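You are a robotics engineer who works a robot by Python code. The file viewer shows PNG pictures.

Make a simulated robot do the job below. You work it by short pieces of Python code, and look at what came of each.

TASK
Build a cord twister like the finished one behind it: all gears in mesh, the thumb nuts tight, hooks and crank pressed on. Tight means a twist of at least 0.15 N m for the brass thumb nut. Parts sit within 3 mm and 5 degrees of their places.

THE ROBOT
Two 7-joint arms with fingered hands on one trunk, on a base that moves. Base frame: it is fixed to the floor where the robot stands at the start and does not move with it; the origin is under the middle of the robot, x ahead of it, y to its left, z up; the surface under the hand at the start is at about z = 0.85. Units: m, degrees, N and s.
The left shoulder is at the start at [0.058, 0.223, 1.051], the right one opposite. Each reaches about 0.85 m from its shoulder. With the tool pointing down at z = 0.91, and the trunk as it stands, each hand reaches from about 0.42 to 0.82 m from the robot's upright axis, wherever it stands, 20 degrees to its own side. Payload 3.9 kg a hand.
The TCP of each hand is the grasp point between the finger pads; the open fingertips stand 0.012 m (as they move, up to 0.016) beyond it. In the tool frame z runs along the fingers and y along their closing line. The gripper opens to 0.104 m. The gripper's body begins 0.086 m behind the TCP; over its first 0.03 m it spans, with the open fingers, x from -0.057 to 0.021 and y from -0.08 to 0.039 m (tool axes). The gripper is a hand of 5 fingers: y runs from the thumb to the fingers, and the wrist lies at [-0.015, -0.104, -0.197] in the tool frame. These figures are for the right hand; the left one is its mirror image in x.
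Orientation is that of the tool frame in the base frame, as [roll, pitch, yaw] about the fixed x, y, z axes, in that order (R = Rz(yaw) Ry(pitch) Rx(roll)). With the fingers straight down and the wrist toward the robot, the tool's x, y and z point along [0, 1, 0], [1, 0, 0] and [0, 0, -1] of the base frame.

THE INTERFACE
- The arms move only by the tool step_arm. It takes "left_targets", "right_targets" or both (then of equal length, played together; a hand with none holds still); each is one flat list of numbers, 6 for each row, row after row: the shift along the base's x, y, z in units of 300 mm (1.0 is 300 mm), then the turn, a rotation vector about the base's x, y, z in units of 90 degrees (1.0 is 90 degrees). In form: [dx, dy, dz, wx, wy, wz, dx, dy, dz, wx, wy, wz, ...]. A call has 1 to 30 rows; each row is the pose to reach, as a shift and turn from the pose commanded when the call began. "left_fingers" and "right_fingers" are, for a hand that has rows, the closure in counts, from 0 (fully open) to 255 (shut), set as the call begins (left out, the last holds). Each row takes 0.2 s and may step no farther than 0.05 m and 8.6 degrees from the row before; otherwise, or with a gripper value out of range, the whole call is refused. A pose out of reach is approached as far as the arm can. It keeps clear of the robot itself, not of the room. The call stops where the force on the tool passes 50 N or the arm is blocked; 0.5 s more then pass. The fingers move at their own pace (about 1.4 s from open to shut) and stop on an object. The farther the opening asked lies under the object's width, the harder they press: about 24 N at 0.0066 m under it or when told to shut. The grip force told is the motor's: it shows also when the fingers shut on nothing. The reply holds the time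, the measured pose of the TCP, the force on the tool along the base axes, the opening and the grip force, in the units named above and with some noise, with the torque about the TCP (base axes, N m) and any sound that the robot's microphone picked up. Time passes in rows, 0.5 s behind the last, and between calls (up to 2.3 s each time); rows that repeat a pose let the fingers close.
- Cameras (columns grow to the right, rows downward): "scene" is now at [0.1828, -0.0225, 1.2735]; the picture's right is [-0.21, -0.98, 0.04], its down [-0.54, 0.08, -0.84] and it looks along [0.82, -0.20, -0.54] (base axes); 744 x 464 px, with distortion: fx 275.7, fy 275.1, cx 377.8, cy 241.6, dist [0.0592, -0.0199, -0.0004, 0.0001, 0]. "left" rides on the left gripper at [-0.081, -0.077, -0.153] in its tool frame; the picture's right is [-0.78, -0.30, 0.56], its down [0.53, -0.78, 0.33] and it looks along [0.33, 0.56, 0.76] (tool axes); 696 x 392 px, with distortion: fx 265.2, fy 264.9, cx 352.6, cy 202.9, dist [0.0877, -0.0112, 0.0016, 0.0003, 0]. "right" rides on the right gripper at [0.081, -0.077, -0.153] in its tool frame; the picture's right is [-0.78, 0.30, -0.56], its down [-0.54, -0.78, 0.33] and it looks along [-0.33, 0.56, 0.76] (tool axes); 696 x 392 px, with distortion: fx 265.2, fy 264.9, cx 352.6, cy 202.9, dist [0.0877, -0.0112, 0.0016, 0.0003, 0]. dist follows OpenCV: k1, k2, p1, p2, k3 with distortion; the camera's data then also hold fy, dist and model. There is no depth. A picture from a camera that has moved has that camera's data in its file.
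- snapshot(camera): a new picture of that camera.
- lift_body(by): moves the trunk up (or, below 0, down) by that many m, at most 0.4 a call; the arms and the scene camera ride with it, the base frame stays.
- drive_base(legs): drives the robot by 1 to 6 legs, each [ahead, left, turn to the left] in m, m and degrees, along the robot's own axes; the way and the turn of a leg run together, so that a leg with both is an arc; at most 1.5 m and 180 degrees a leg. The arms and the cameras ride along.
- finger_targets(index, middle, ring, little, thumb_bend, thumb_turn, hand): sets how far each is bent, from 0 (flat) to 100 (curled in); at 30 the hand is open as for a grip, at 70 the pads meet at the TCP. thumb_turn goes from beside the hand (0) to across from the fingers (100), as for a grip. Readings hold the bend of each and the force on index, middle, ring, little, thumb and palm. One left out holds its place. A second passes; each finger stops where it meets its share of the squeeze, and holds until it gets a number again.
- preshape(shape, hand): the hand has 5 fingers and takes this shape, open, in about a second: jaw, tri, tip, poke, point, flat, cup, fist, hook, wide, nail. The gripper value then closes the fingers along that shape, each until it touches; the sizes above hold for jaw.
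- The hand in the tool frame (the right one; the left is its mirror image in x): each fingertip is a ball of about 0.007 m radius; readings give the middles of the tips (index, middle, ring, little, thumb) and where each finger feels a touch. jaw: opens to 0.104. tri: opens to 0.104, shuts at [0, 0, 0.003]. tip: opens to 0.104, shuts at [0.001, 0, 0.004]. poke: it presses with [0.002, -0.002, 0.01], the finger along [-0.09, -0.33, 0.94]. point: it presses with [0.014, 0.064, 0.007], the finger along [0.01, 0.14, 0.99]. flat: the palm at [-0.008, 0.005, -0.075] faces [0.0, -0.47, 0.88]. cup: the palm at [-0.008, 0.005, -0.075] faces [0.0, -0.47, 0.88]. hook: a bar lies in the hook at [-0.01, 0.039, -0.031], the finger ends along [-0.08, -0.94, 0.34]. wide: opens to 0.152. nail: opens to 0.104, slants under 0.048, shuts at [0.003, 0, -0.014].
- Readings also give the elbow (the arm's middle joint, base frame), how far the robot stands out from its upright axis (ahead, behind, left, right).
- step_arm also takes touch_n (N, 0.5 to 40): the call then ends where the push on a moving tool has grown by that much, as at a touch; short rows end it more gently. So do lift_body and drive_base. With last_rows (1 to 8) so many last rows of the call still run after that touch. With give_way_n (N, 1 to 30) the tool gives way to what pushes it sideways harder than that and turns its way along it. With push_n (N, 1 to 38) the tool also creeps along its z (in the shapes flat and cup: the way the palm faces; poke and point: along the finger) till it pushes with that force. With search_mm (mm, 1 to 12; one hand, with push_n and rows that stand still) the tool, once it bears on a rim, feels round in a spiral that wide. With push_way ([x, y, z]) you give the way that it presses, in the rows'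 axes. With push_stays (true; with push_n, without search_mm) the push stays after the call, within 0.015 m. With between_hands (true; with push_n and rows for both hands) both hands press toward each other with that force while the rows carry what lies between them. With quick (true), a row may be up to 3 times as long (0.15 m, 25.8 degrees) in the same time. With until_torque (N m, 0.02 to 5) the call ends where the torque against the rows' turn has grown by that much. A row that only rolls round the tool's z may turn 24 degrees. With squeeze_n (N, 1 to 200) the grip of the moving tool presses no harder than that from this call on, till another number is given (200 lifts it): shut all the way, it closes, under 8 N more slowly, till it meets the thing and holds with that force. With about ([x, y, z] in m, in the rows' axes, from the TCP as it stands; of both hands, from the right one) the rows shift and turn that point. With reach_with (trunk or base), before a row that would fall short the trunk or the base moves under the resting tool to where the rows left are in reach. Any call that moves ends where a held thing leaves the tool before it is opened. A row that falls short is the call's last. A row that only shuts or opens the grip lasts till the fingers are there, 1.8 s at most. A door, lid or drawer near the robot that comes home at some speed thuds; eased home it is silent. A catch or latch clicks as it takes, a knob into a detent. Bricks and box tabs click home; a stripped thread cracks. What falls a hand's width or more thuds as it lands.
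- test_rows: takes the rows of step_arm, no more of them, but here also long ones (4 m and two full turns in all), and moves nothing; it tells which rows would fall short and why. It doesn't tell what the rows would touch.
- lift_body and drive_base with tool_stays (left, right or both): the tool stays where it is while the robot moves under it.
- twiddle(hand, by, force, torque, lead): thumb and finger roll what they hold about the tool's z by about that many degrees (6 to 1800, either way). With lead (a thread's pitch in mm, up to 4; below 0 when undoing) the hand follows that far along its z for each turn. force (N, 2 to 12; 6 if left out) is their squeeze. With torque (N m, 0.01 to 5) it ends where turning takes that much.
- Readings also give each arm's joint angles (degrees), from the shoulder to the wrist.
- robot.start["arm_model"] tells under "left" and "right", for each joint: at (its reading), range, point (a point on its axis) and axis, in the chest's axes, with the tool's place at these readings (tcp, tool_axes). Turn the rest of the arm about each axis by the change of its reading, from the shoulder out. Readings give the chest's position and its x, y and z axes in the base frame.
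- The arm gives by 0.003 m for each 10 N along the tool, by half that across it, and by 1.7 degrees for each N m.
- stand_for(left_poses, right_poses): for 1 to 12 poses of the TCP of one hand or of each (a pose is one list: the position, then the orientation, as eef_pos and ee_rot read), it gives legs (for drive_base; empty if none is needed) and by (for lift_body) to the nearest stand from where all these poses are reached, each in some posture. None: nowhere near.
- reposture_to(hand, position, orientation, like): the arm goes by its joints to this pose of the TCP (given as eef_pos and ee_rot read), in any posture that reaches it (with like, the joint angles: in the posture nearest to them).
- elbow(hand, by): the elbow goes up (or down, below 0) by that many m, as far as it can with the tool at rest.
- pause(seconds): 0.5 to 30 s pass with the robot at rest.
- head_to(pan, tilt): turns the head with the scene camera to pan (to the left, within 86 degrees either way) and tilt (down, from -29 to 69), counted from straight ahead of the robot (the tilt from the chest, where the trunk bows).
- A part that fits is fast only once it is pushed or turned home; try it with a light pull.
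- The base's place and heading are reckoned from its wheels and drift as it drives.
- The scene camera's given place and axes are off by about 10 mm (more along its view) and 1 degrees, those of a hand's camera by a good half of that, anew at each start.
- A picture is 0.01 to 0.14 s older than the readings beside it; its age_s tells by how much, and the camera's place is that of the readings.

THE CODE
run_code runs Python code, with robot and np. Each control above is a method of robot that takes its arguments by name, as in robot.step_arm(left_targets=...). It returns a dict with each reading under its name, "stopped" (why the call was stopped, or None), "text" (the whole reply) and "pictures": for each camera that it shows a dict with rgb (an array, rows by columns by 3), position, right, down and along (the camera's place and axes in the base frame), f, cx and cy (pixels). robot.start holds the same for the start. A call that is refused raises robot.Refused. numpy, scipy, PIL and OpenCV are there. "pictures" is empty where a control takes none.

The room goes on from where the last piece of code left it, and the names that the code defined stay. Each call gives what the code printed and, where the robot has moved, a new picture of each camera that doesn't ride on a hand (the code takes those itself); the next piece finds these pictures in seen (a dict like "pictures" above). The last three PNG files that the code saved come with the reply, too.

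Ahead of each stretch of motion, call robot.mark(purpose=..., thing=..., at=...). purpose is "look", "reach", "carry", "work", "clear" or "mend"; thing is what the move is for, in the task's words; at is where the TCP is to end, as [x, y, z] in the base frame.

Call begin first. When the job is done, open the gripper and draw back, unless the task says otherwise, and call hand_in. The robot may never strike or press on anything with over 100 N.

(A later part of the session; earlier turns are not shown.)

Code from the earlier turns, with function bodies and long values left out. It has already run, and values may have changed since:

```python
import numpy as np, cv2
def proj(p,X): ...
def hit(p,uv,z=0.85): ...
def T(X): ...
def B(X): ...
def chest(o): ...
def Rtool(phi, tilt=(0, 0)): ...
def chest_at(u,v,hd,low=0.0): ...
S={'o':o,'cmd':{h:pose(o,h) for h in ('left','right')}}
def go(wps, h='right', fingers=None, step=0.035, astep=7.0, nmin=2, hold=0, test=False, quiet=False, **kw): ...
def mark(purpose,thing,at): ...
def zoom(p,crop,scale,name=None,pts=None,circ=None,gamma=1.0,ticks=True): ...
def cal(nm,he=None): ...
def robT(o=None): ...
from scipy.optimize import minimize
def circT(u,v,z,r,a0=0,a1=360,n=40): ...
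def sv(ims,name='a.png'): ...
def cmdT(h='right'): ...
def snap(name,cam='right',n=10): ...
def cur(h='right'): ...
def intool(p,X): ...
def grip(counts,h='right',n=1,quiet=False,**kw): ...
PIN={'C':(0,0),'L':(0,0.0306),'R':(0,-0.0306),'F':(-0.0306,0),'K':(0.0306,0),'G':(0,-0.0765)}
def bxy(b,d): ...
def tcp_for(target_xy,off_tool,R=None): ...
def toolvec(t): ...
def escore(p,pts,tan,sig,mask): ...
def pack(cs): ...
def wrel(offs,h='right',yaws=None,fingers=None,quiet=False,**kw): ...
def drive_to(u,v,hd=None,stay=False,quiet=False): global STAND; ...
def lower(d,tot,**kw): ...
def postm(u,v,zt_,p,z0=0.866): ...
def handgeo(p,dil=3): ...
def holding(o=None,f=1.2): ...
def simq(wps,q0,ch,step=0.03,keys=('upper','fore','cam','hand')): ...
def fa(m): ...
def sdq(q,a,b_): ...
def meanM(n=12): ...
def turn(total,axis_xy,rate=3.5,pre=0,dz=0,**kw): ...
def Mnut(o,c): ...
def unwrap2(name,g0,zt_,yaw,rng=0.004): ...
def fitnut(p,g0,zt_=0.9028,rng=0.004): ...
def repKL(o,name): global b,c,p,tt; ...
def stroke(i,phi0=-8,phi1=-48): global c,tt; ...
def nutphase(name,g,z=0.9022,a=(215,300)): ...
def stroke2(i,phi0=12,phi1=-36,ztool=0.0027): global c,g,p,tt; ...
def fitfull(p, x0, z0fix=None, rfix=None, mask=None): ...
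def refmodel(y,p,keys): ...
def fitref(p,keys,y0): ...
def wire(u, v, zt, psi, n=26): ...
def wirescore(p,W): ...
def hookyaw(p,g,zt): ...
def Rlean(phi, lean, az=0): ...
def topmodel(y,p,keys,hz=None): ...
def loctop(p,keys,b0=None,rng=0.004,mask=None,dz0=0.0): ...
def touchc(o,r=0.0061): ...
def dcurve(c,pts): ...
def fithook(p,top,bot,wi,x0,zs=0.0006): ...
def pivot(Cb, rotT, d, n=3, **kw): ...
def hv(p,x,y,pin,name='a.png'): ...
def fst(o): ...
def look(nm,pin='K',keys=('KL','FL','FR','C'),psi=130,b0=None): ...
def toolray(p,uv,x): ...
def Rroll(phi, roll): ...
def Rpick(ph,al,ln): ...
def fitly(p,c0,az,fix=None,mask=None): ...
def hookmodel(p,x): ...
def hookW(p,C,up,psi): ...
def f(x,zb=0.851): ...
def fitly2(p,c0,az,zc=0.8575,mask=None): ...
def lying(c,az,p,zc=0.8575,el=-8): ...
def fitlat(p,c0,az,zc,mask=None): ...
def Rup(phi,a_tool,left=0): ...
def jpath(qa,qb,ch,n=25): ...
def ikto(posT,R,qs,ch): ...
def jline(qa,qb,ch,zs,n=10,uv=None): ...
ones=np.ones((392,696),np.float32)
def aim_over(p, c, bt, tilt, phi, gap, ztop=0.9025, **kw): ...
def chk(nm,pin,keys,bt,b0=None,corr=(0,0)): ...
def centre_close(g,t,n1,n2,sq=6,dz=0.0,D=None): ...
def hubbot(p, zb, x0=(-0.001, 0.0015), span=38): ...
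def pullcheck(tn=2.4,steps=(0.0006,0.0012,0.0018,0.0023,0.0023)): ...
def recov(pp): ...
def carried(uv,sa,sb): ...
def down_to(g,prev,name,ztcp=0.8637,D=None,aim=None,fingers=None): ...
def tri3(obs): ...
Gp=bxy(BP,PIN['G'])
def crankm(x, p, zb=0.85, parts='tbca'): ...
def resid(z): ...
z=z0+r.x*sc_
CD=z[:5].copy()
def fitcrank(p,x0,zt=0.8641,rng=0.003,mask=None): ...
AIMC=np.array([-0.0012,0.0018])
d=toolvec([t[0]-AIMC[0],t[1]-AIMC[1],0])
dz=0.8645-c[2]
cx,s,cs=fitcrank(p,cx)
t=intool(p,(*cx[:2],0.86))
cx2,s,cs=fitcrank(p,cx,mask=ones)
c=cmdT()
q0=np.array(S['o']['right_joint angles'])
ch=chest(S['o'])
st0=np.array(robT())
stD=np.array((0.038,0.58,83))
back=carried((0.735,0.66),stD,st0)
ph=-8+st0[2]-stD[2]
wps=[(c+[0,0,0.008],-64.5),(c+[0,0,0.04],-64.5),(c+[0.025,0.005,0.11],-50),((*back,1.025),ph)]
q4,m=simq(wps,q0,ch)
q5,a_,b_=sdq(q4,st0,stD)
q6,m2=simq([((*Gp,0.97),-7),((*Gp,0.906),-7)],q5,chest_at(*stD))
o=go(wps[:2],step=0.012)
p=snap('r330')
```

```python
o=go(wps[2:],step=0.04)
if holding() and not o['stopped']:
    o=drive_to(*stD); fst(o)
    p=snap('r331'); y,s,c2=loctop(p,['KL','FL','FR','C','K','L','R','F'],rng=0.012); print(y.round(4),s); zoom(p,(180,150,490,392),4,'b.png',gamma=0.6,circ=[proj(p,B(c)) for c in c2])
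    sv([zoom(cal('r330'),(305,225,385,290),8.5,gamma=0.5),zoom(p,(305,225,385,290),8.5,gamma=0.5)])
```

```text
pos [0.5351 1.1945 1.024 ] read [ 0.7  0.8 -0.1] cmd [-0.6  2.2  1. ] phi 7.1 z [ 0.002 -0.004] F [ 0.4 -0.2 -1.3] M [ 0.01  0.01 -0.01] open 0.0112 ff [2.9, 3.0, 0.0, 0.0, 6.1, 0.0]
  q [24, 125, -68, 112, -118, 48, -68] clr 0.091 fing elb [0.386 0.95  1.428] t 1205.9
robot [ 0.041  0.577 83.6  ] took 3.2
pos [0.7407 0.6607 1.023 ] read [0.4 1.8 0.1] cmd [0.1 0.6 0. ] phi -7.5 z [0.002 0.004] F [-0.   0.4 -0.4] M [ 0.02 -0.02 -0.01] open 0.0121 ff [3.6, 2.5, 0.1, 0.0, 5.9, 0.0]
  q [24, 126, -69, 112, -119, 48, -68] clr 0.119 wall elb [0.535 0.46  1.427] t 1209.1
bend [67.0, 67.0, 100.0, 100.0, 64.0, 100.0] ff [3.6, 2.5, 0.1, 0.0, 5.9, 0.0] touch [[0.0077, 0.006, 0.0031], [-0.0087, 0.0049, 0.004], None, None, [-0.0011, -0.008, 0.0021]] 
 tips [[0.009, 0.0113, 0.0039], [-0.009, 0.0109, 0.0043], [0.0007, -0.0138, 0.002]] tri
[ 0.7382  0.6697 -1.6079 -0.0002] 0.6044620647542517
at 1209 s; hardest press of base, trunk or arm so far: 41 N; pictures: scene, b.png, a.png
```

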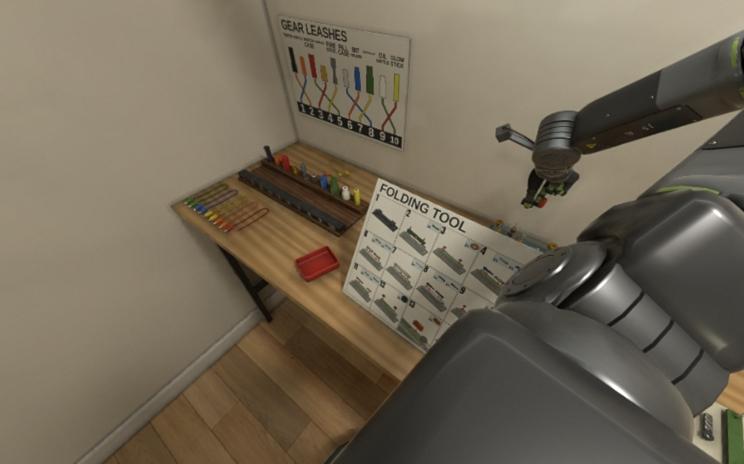

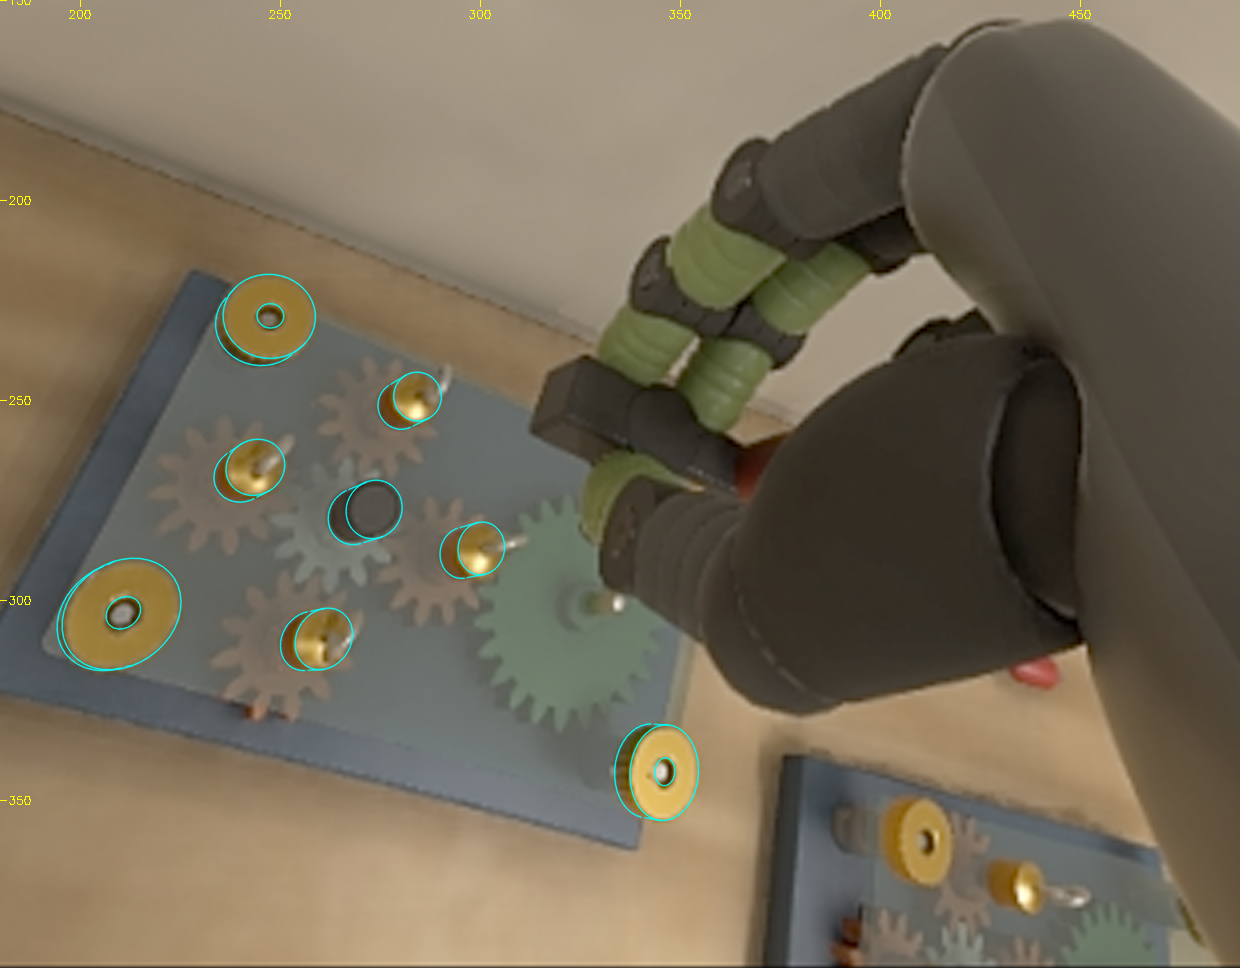

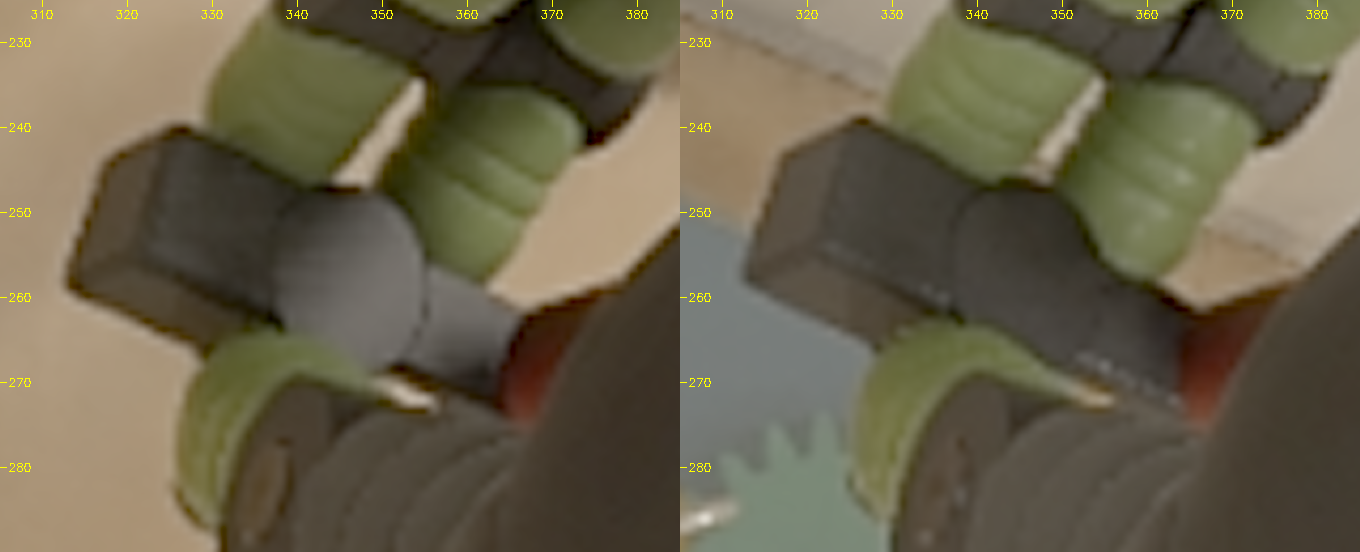

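```python
BP=y[:3].copy(); y331=y.copy()
zoom(p,(320,288,346,314),20,'b.png',gamma=0.6,circ=[proj(p,B(k)) for k in postm(*bxy(y,PIN['G']),0.902+y[3],p,0.891+y[3])])
h_=T(hit(p,np.array([[334.4,300.8]]),0.9025+y[3])[0]); print('G top',h_.round(4),((h_[:2]-bxy(y,PIN['G']))*1e3).round(1))
p311=cal('r311'); y311=np.array([0.7375,0.665,-1.874,-0.0001]); h_=T(hit(p311,np.array([[308.3,306.4]]),0.9025)[0]); print(((h_[:2]-bxy(y311,PIN['G']))*1e3).round(1))
def crank6(p,x,th=0.010):
    # x: hub top centre in tool (3), yaw of counterweight from tool +x toward +y, tilt x, tilt y (deg; lean of the up axis)
    P,R=p['pose']; up=np.array([np.tan(np.radians(x[4])),np.tan(np.radians(x[5])),-1]); up/=np.linalg.norm(up); e=np.array([np.cos(np.radians(x[3])),np.sin(np.radians(x[3])),0]); e-=up*(e@up); e/=np.linalg.norm(e); n=np.cross(e,up)
    if n[1]<0: n=-n
    C=np.array(x[:3]); r,Lc,wc,wa=CD[1:]; W=lambda A:T(P+np.asarray(A)@R.T); L=lambda a,b:W(np.linspace(a,b,10)); an=np.linspace(0,2*np.pi,48); s0=np.sqrt(r*r-wc*wc); s1=np.sqrt(r*r-wa*wa)
    A,Bn=C+Lc*e+wc*n,C+Lc*e-wc*n; D=-th*up
    return dict(t=[W(C+r*(np.outer(np.cos(an),e)+np.outer(np.sin(an),n)))],c=[L(C+s0*e+wc*n,A),L(A,Bn),L(Bn,C+s0*e-wc*n)],e=[L(A,A+D),L(A+D,Bn+D),L(Bn+D,C+s0*e-wc*n+D),L(Bn,Bn+D)],a=[L(C-s1*e+wa*n,C-0.018*e+wa*n),L(C-s1*e-wa*n,C-0.018*e-wa*n)]),C-0.014*up
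def fit6(p,x0,th,free,m=None):
    m=ones if m is None else m; sc=np.array([3e-4,3e-4,3e-4,1,1,1]); x0=np.array(x0,float)
    def full(z): x=x0.copy(); x[free]+=z*sc[free]; return x
    def f(z): k=pack(sum(crank6(p,full(z),th)[0].values(),[])); return -escore(p,k[0],k[1],0.65,m)/len(k[0])
    r=minimize(f,np.zeros(len(free)),method='Nelder-Mead',options=dict(initial_simplex=np.vstack([np.zeros(len(free)),np.eye(len(free))*1.2]),xatol=0.03,fatol=1e-6,maxiter=900)); return full(r.x),-r.fun
p8=cal('r328'); t0=intool(p8,(*cx[:2],0.8641))
for th in (0.009,0.010,0.011,0.012,0.013): print(th,*[np.round(v,4) for v in fit6(p8,[*t0,0,0,0],th,[0,1,3])])
```

```text
G top [0.7356 0.5941 0.9023] [-0.5  0.1]
[-0.  -0.5]
0.009 [-0.0013  0.0014  0.0012  1.4655  0.      0.    ] 0.4714
0.01 [-0.0013  0.0014  0.0012  1.3814  0.      0.    ] 0.4733
0.011 [-0.0013  0.0015  0.0012  1.5145  0.      0.    ] 0.476
0.012 [-0.0005  0.0013  0.0012  1.1134  0.      0.    ] 0.5004
0.013 [-0.0006  0.0012  0.0012  0.9553  0.      0.    ] 0.5093
at 1209 s; hardest press of base, trunk or arm so far: 41 N; pictures: b.png
```

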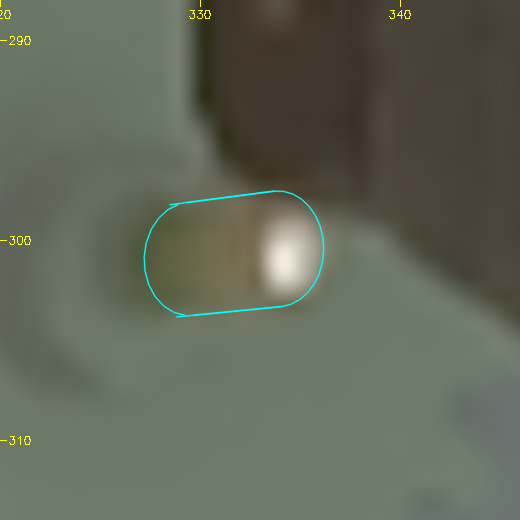

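```python
for th in (0.012,0.013,0.014,0.015): print(th,*[np.round(v,4) for v in fit6(p8,[*t0,0,0,0],th,[0,1,3])])
ims=[]
x8,s=fit6(p8,[*t0,0,0,0],0.013,[0,1,3]); cs,b_=crank6(p8,x8,0.013); P,R=p8['pose']; hb=T(P+R@b_); ims.append(zoom(p8,(305,228,372,282),10,gamma=0.5,circ=[proj(p8,B(k)) for k in sum(cs.values(),[])+[circT(*hb,0.0079,n=40)]]))
p0=cal('r330'); x0_,s=fit6(p0,[-0.0012,-0.0003,0.0005,-5,0,0],0.013,[0,1,3]); print(x0_.round(4),s); cs,b_=crank6(p0,x0_,0.013); ims.append(zoom(p0,(305,228,372,282),10,gamma=0.5,circ=[proj(p0,B(k)) for k in sum(cs.values(),[])]))
sv(ims); sv([zoom(pp,(305,228,372,282),10,gamma=0.5) for pp in (p8,p0)],'b.png')
for pp in (p8,p0,p): print(*[np.round(v,4) for v in fit6(pp,x8 if pp is p8 else x0_,0.013,[0,1,3,4,5])])
```

```text
0.012 [-0.0005  0.0013  0.0012  1.1134  0.      0.    ] 0.5004
0.013 [-0.0006  0.0012  0.0012  0.9553  0.      0.    ] 0.5093
0.014 [-0.0012  0.0014  0.0012  1.4054  0.      0.    ] 0.5151
0.015 [-0.0013  0.0014  0.0012  1.5447  0.      0.    ] 0.5225
[-0.001  -0.0002  0.0005 -4.296   0.      0.    ] 0.6088848204663688
[-0.0006  0.0013  0.0012  1.0472 -0.3815  1.7417] 0.5131
[-0.0008 -0.0001  0.0005 -2.709   3.5452  2.149 ] 0.6305
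[-0.0007  0.0004  0.0005 -3.2974  2.4691  2.1809] 0.5682
at 1209 s; hardest press of base, trunk or arm so far: 41 N; pictures: a.png, b.png
```

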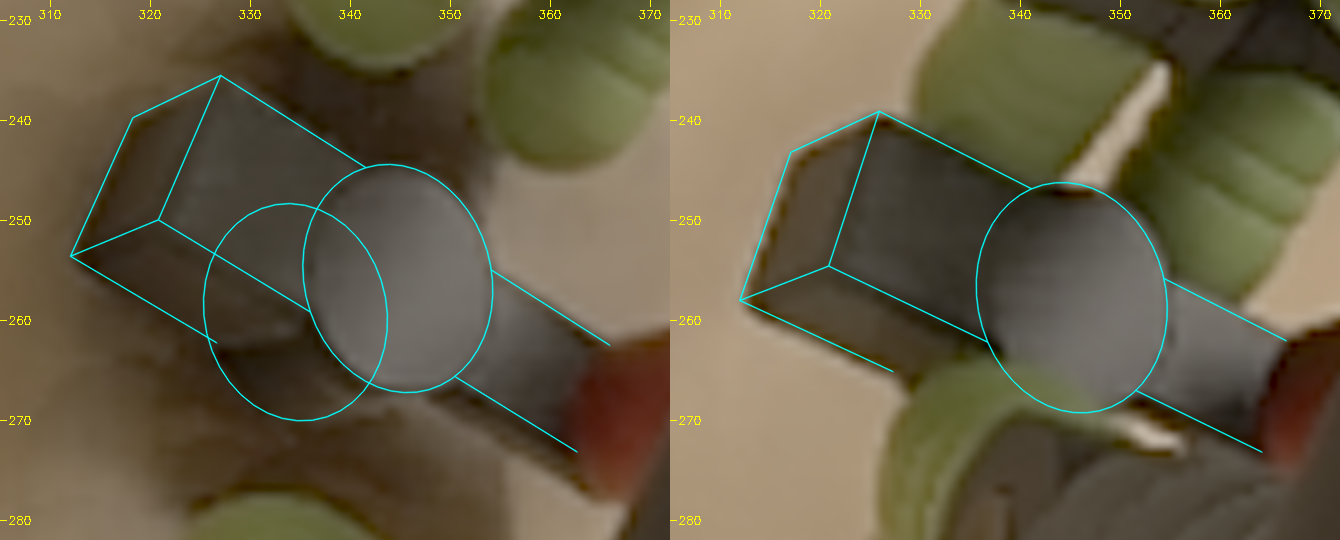

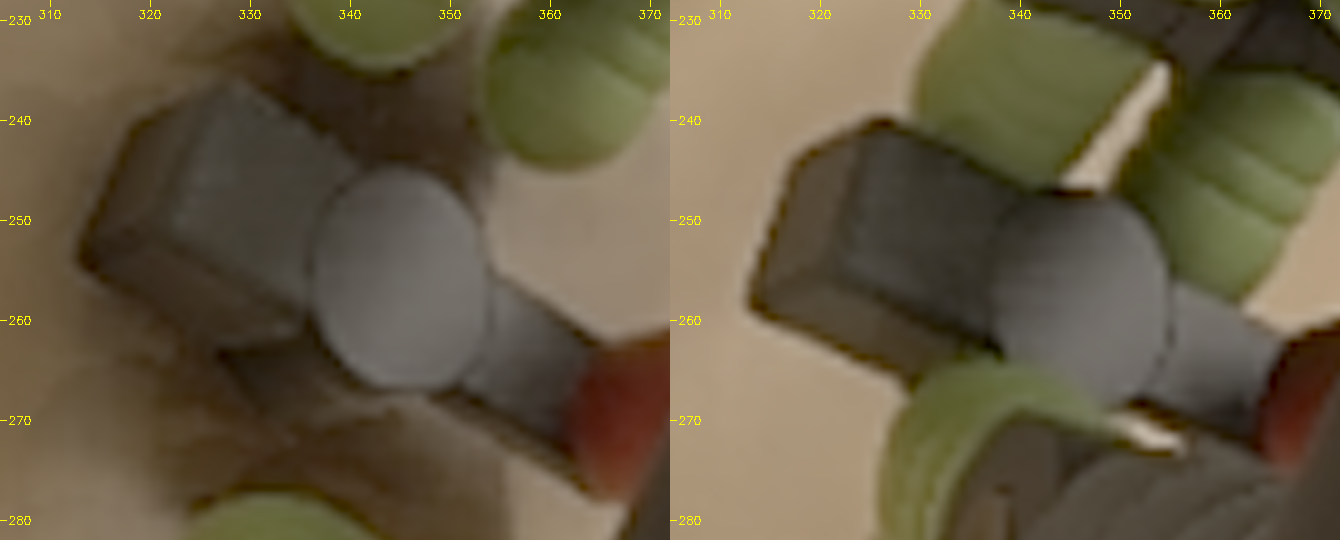

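```python
Gp=bxy(BP,PIN['G'])+[-0.0003,-0.0001]; phiG=BP[2]-4.0; tx=tcp_for(Gp,(-0.002,0.0003),Rtool(phiG))
o=go([((*tx,0.965),phiG),((*tx,0.932),phiG)],step=0.025); fst(o)
p=snap('r332'); y,s,c2=loctop(p,['FL','FR','C','K','L','R','F'],rng=0.004); print(y.round(4),s); zoom(p,(190,150,470,392),4.5,'b.png',gamma=0.6,circ=[proj(p,B(c)) for c in c2])
print('ref',*[np.round(v,4) for v in fit6(p8,[-0.0012,0.0014,0.0012,1,0,0],0.014,[0,1,3,4,5])])
for pp in (p0,cal('r331'),p): print(*[np.round(v,4) for v in fit6(pp,[-0.0018,0.0002,0.0005,-4,0,0],0.014,[0,1,3])],*[np.round(v,4) for v in fit6(pp,[-0.0018,0.0002,0.0005,-4,0,0],0.014,[0,1,3,4,5])])
xc,s=fit6(p,[-0.0018,0.0002,0.0005,-4,0,0],0.014,[0,1,3,4,5]); cs,b_=crank6(p,xc,0.014); print(b_, intool(p,(*bxy(y,PIN['G']),0.9025+y[3])))
sv([zoom(p,(305,228,372,282),10,gamma=0.45),zoom(p,(305,228,372,282),10,gamma=0.45,circ=[proj(p,B(k)) for k in sum(cs.values(),[])])])
```

```text
pos [0.7343 0.5971 0.9311] read [ 0.1  0.5 -0. ] cmd [ 1.4 -1.1  0.9] phi -5.9 z [0.005 0.001] F [ 0.2 -0.4 -1.1] M [0. 0. 0.] open 0.0111 ff [3.0, 2.3, 0.0, 0.0, 5.3, 0.0]
  q [32, 119, -92, 112, -143, 40, -51] clr 0.093 fore elb [0.552 0.449 1.384] t 1210.8
bend [68.0, 67.0, 100.0, 100.0, 64.0, 100.0] ff [3.0, 2.3, 0.0, 0.0, 5.3, 0.0] touch [[0.0085, 0.0045, 0.003], [-0.0102, 0.0043, 0.0038], None, None, [-0.0002, -0.0083, 0.0035]] 
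 tips [[0.0085, 0.0106, 0.0037], [-0.009, 0.0109, 0.0043], [0.0001, -0.0145, 0.0019]] tri
[ 0.7385  0.6694 -1.8587 -0.0005] 0.5931738679617321
ref [-0.0012  0.0014  0.0012  0.4975 -2.1683  0.4979] 0.5226
[-0.0014  0.      0.0005 -4.0244  0.      0.    ] 0.6097 [-0.0015  0.0001  0.0005 -3.6891 -0.3153  1.8363] 0.6154
[-0.0015  0.0004  0.0005 -5.0377  0.      0.    ] 0.5474 [-0.0018  0.0007  0.0005 -6.8036 -5.5921  3.5203] 0.5692
[-0.0014 -0.      0.0005 -3.8792  0.      0.    ] 0.5453 [-0.0014 -0.      0.0005 -3.4643  0.8135  0.9346] 0.5475
[-0.00159062 -0.00023159  0.01449673] [-0.00307265  0.00191967  0.02914827]
at 1211 s; hardest press of base, trunk or arm so far: 41 N; pictures: scene, b.png, a.png
```

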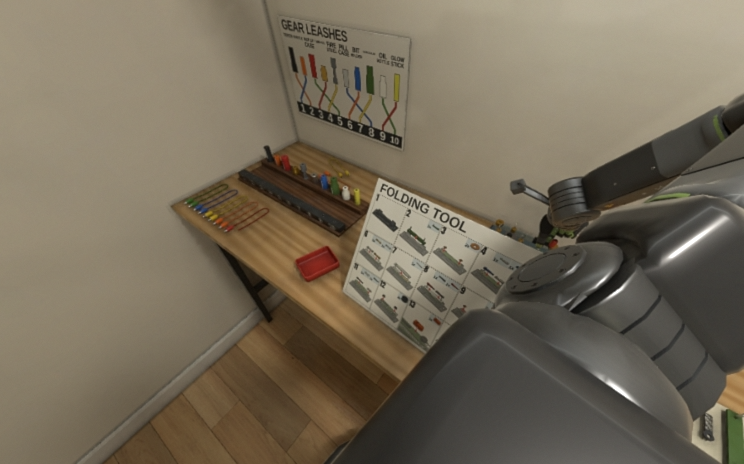

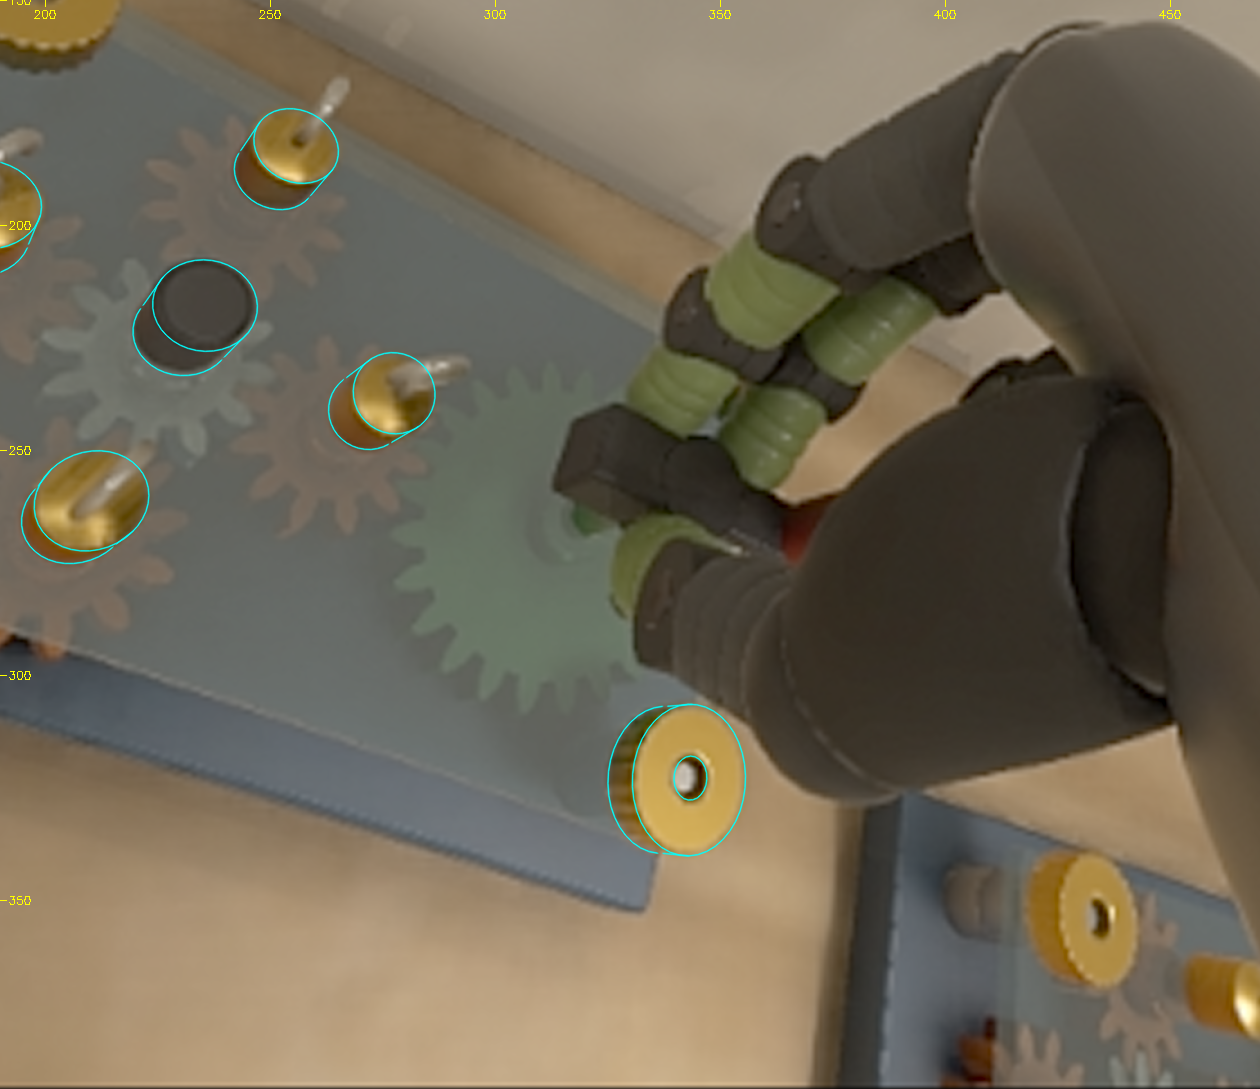

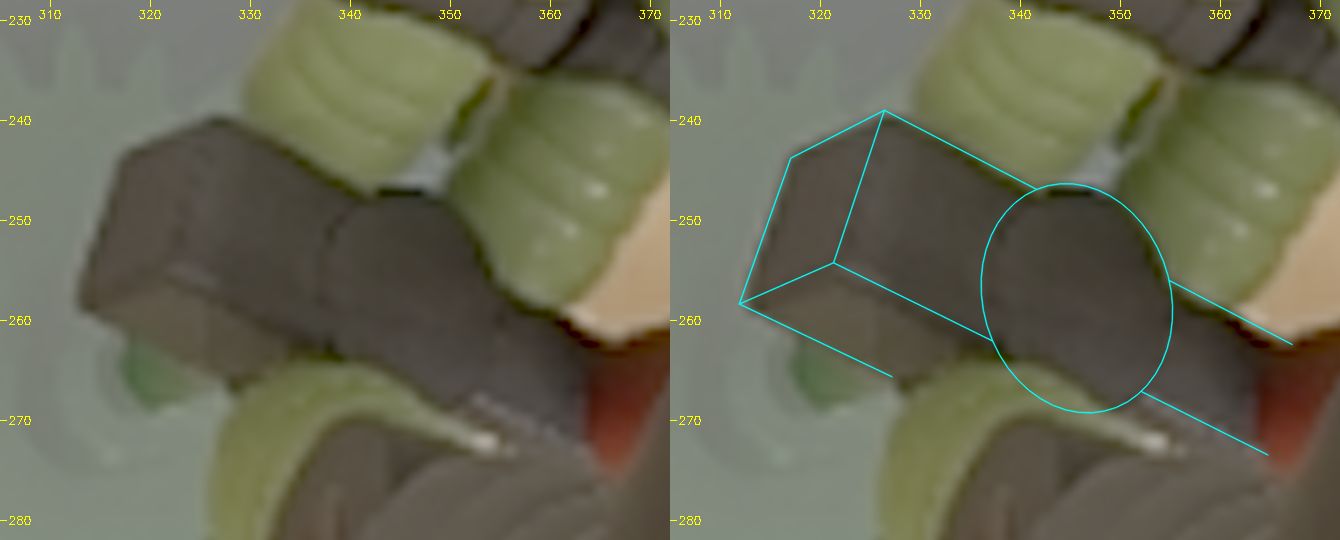

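```python
BP=y[:3].copy(); bt=np.array([-0.0017,-0.0002,0.0145]); corr=np.array([-0.0002,0.0]); c=bxy(y,PIN['G'])+corr
o=aim_over(p,c,bt,(0.8,0.8),-5.8,0.003,ztop=0.9025+y[3],touch_n=2)
p,y,d=chk('r333','G',('FL','FR','C','K','L','R','F'),bt,corr=corr)
xc,s=fit6(p,[-0.0014,0.0,0.0005,-4,0,0],0.014,[0,1,3]); print(xc.round(4),s)
```

```text
pos [0.7366 0.5952 0.92  ] read [ 0.7  1.1 -0.1] cmd [ 0.1 -0.4 -0. ] phi -5.7 z [0.017 0.013] F [ 0.2 -0.1  0.2] M [ 0.02 -0.07 -0.02] open 0.0111 ff [3.0, 2.3, 0.1, 0.0, 5.3, 0.0]
  q [33, 118, -94, 111, -147, 40, -47] clr 0.09 fore elb [0.556 0.449 1.375] t 1211.9
[ 0.7391  0.6692 -1.7251 -0.0009] 0.59 shaft - hub bottom (mm) [ 0.19 -0.06 -3.81]
[-0.0015 -0.      0.0005 -3.8285  0.      0.    ] 0.5570114743152387
at 1212 s; hardest press of base, trunk or arm so far: 41 N; pictures: scene, a.png, b.png
```

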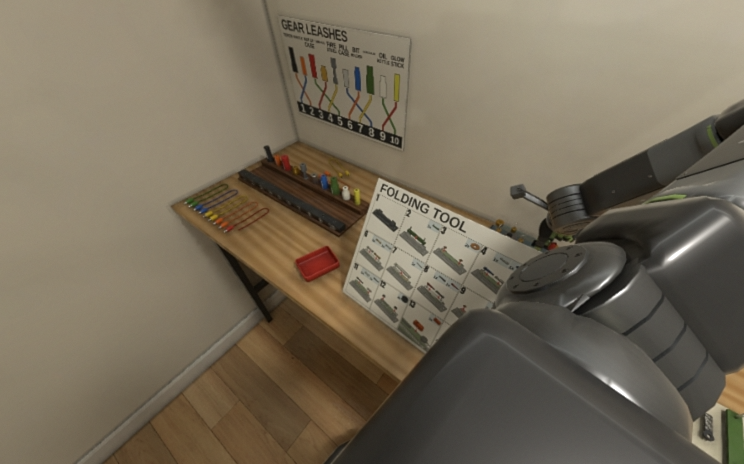

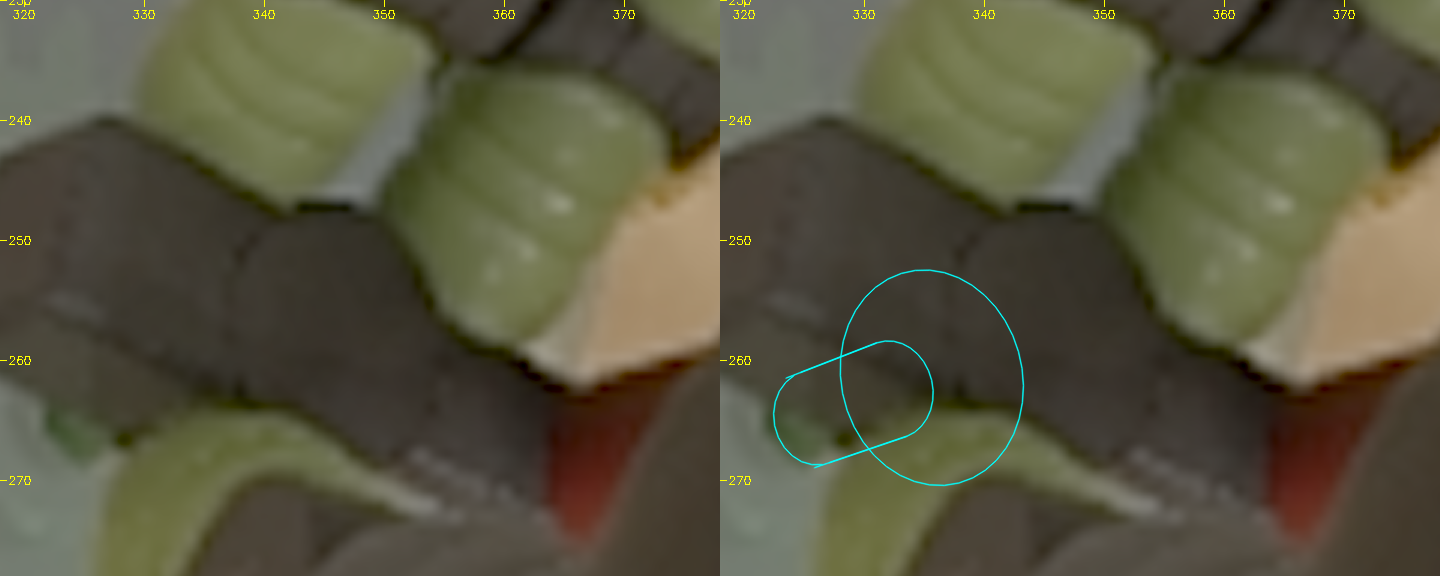

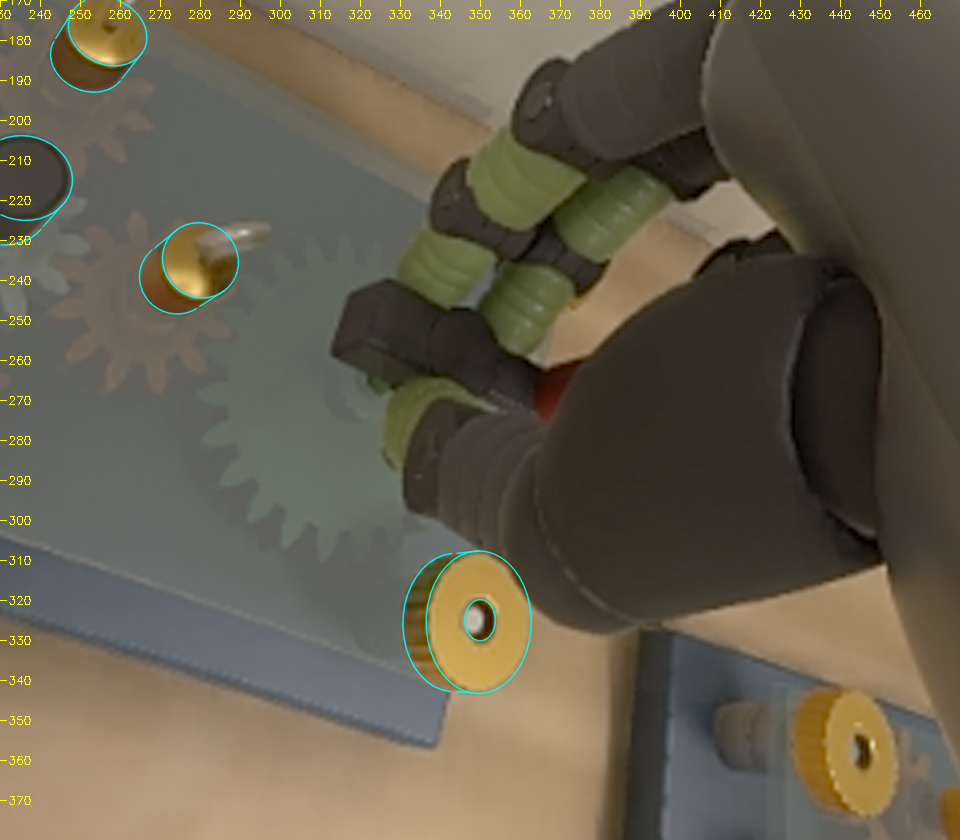

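```python
mark('work','crank',(*cur()[:2],0.907))
o=lower((0.0001,0.0002),0.016,touch_n=2.5); fst(o)
p,y,d=chk('r334','G',('FL','FR','C','K','L','R','F'),bt,corr=corr)
xc,s=fit6(p,[-0.0014,0.0,0.0005,-4,0,0],0.014,[0,1,3]); print(xc.round(4),s)
```

```text
pos [0.7365 0.5953 0.9075] read [0.5 1.6 0.2] cmd [0.2 0.5 0.1] phi -5.9 z [0.017 0.014] F [ 1.6 -0.5  0.6] M [-0.01 -0.03 -0.04] open 0.0104 ff [2.8, 3.4, 0.0, 0.0, 5.3, 0.0]
  q [34, 116, -96, 110, -149, 40, -45] clr 0.088 fore elb [0.561 0.452 1.366] t 1214.7
  STOPPED: stopped in row 11 (right hand): the force on the tool changed by as much as was asked; the commanded pose now 
  SOUND snap
bend [67.0, 68.0, 100.0, 100.0, 64.0, 100.0] ff [2.8, 3.4, 0.0, 0.0, 5.3, 0.0] touch [[0.0082, 0.005, 0.0038], [-0.0095, 0.0043, 0.0046], None, None, [-0.0007, -0.0087, 0.0035]] 
 tips [[0.0083, 0.0104, 0.004], [-0.0086, 0.01, 0.004], [0.0001, -0.0145, 0.0019]] tri
[ 0.7388  0.6693 -1.8699 -0.0001] 0.57 shaft - hub bottom (mm) [-0.2  -0.09  9.44]
[-0.002  -0.      0.0005 -4.7283  0.      0.    ] 0.5606332347769346
at 1215 s; hardest press of base, trunk or arm so far: 41 N; pictures: scene, a.png, b.png
```

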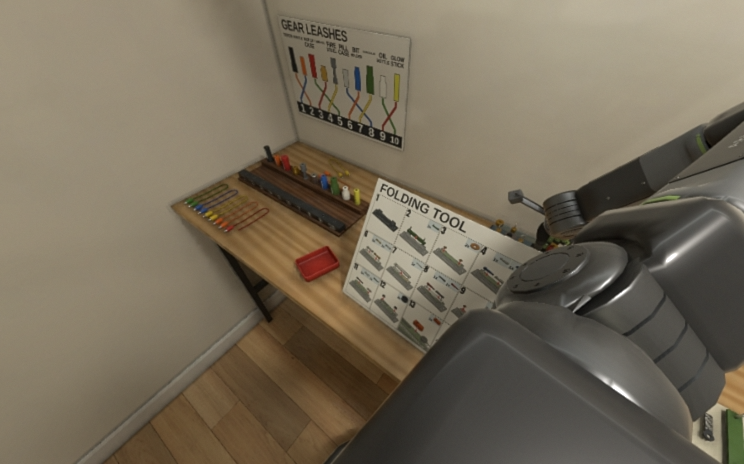

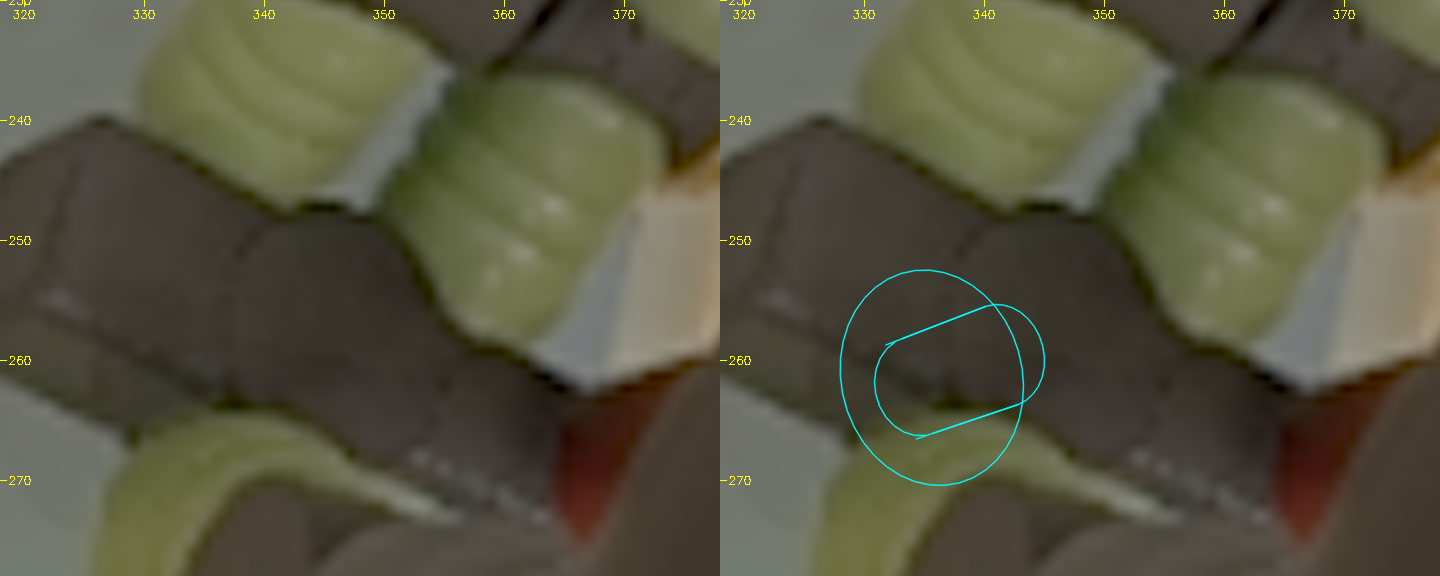

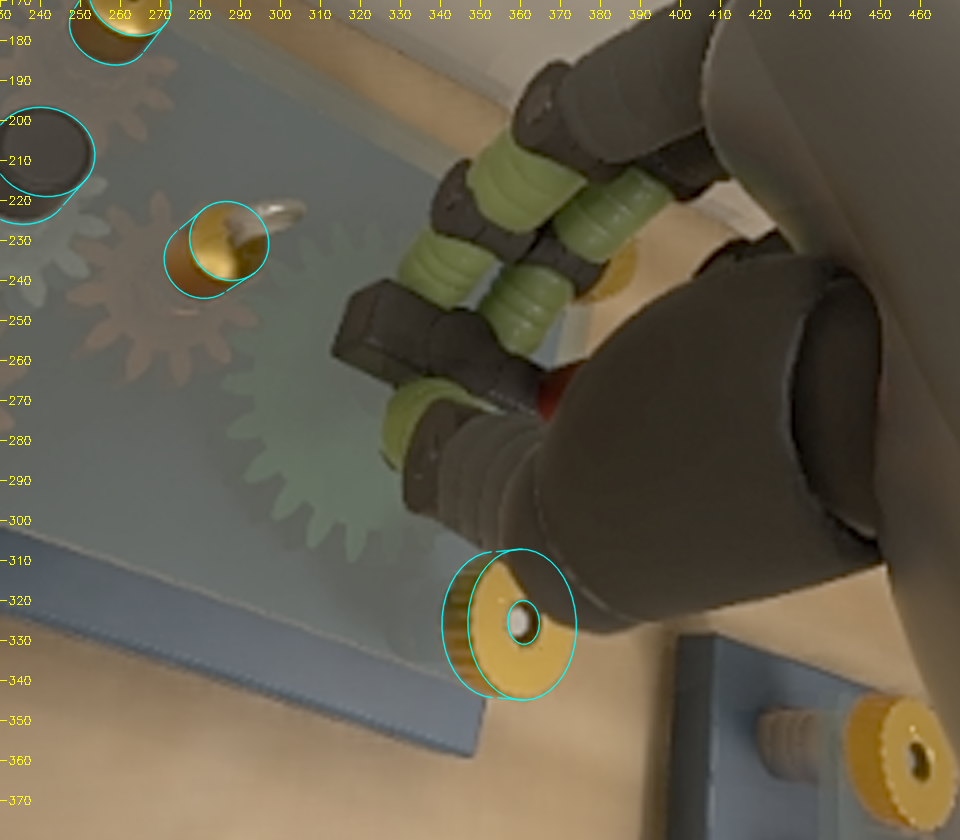

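```python
o=pullcheck(3.0,(0.0006,0.0012,0.0018,0.0024,0.0029,0.0029)); fst(o)
p,y,d=chk('r335','G',('FL','FR','C','K','L','R','F'),bt,corr=corr)
xc,s=fit6(p,[-0.0016,0.0,0.0005,-4,0,0],0.014,[0,1,3]); print(xc.round(4),s)
```

```text
pos [0.7361 0.5957 0.9084] read [-0.3  0.9  0.5] cmd [-0.1  0.3  0.2] phi -5.8 z [0.017 0.015] F [ 1.  -0.3 -0.7] M [-0.02 -0.02  0.02] open 0.0102 ff [2.6, 3.1, 0.1, 0.0, 5.2, 0.0]
  q [34, 116, -96, 110, -149, 40, -45] clr 0.088 fore elb [0.561 0.452 1.366] t 1216.4
  STOPPED: stopped in row 6 (right hand): the force on the tool changed by as much as was asked; the commanded pose now l
F [ 1.  -0.3 -0.7] change [-0.5  0.2 -1.3] rose 0.9 mm
bend [67.0, 68.0, 100.0, 100.0, 64.0, 100.0] ff [2.6, 3.1, 0.1, 0.0, 5.2, 0.0] touch [[0.0078, 0.0049, 0.0037], [-0.0104, 0.0054, 0.0038], None, None, [-0.0011, -0.0088, 0.0023]] 
 tips [[0.0083, 0.0104, 0.004], [-0.0086, 0.01, 0.004], [-0.0001, -0.0139, 0.0034]] tri
[ 0.7383  0.6696 -1.8356 -0.0006] 0.57 shaft - hub bottom (mm) [-0.25 -0.17  8.01]
[-0.0015 -0.0004  0.0005 -4.1095  0.      0.    ] 0.5627650836356585
at 1216 s; hardest press of base, trunk or arm so far: 41 N; pictures: scene, a.png, b.png
```

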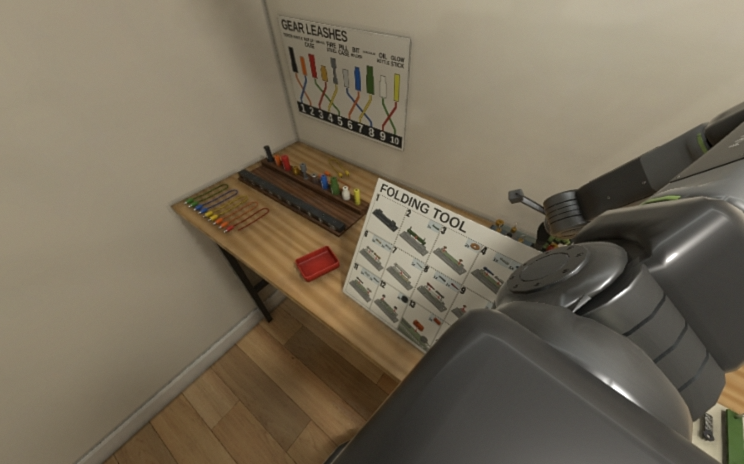

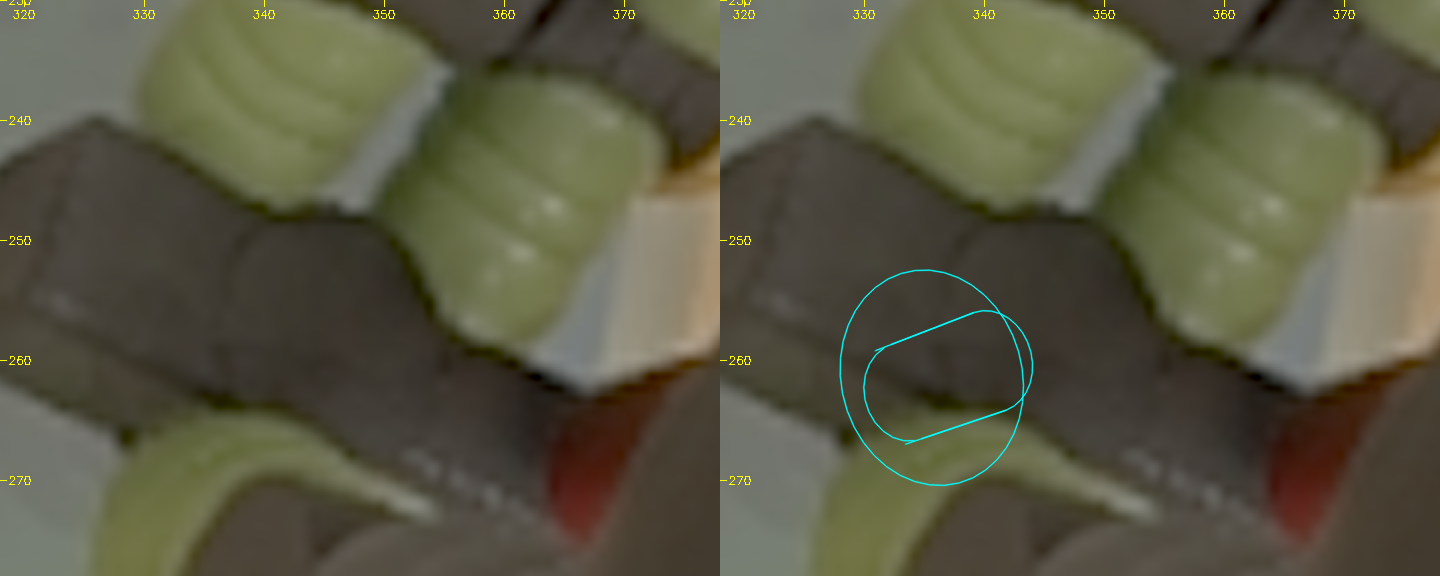

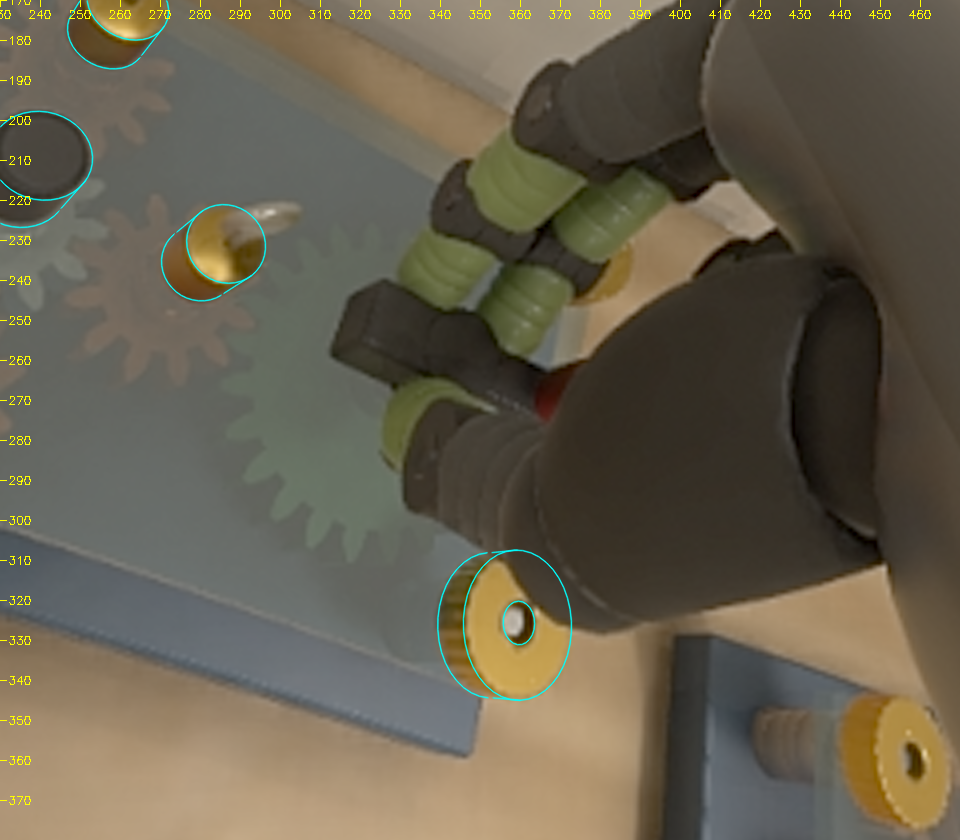

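```python
BP=y[:3].copy(); c=cmdT(); mark('clear','crank',(0.715,0.60,1.03))
o=wrel([(0,0,-0.0004),(0,0,-0.0006),(0,0,-0.0006)],fingers=200,squeeze_n=7); fst(o)
if max(o['right_finger forces'])<0.6:
    c=cmdT(); wps=[(c+[0,0,0.02],None),(c+[0,0,0.05],None),((0.725,0.575,1.0),-5)]
    q1,m=simq([(w[0],-5) for w in wps],np.array(o['right_joint angles']),chest(o)); print(q1.round(0),fa(m))
    o=go(wps,step=0.016)
    p=snap('r336',n=16); y,s,c2=loctop(p,['KL','FL','FR','C','K','L','R','F'],rng=0.004); print(y.round(4),s)
    G_=bxy(y,PIN['G']); xk,sk,cs=fitcrank(p,np.array([*G_,90+y[2]]),zt=0.9075+y[3]); print('crank - shaft (mm)',((xk[:2]-G_)*1e3).round(1),'yaw vs base %.1f'%(xk[2]-90-y[2]),round(sk,2))
    zoom(p,(130,150,400,370),5,'a.png',gamma=0.6); zoom(p,(130,150,400,370),5,'b.png',gamma=0.6,circ=[proj(p,B(k)) for k in c2+cs])
```

```text
pos [0.7368 0.5957 0.9092] read [-0.3  0.8 -0.6] cmd [-0.9  0.3 -1.2] phi -5.8 z [0.018 0.014] F [-0.4  0.7 -0.4] M [-0.01  0.02 -0.01] open 0.0225 ff [0.0, 0.0, 0.0, 0.0, 0.0, 0.0]
  q [34, 116, -95, 110, -149, 40, -46] clr 0.088 fore elb [0.56  0.452 1.367] t 1218.2
bend [61.0, 61.0, 95.0, 97.0, 61.0, 100.0] ff [0.0, 0.0, 0.0, 0.0, 0.0, 0.0] touch None 
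 tips [[0.0093, 0.0184, 0.0042], [-0.0089, 0.0186, 0.0043], [-0.0002, -0.0188, 0.0029]] tri
[  28.  132.  -87.  118. -135.   35.  -59.] 0.093f e0.000 j2:14 q6:35 dq4 up157 fo93 ha103 ca144 fi101 wa127
pos [0.7257 0.5742 1.0013] read [-0.2  0.7 -0.5] cmd [-0.7  0.8 -1.3] phi -5.0 z [0.002 0.003] F [ 0.3 -0.  -0.5] M [-0.01  0.03  0.01] open 0.0225 ff [0.0, 0.1, 0.1, 0.0, 0.1, 0.1]
  q [28, 132, -87, 118, -135, 34, -58] clr 0.11 fore elb [0.51  0.434 1.447] t 1220.2
[ 0.7394  0.6691 -1.5681 -0.001 ] 0.606072917390858
crank - shaft (mm) [-0.5 -0.9] yaw vs base 0.6 0.46
at 1220 s; hardest press of base, trunk or arm so far: 41 N; pictures: scene, a.png, b.png
```

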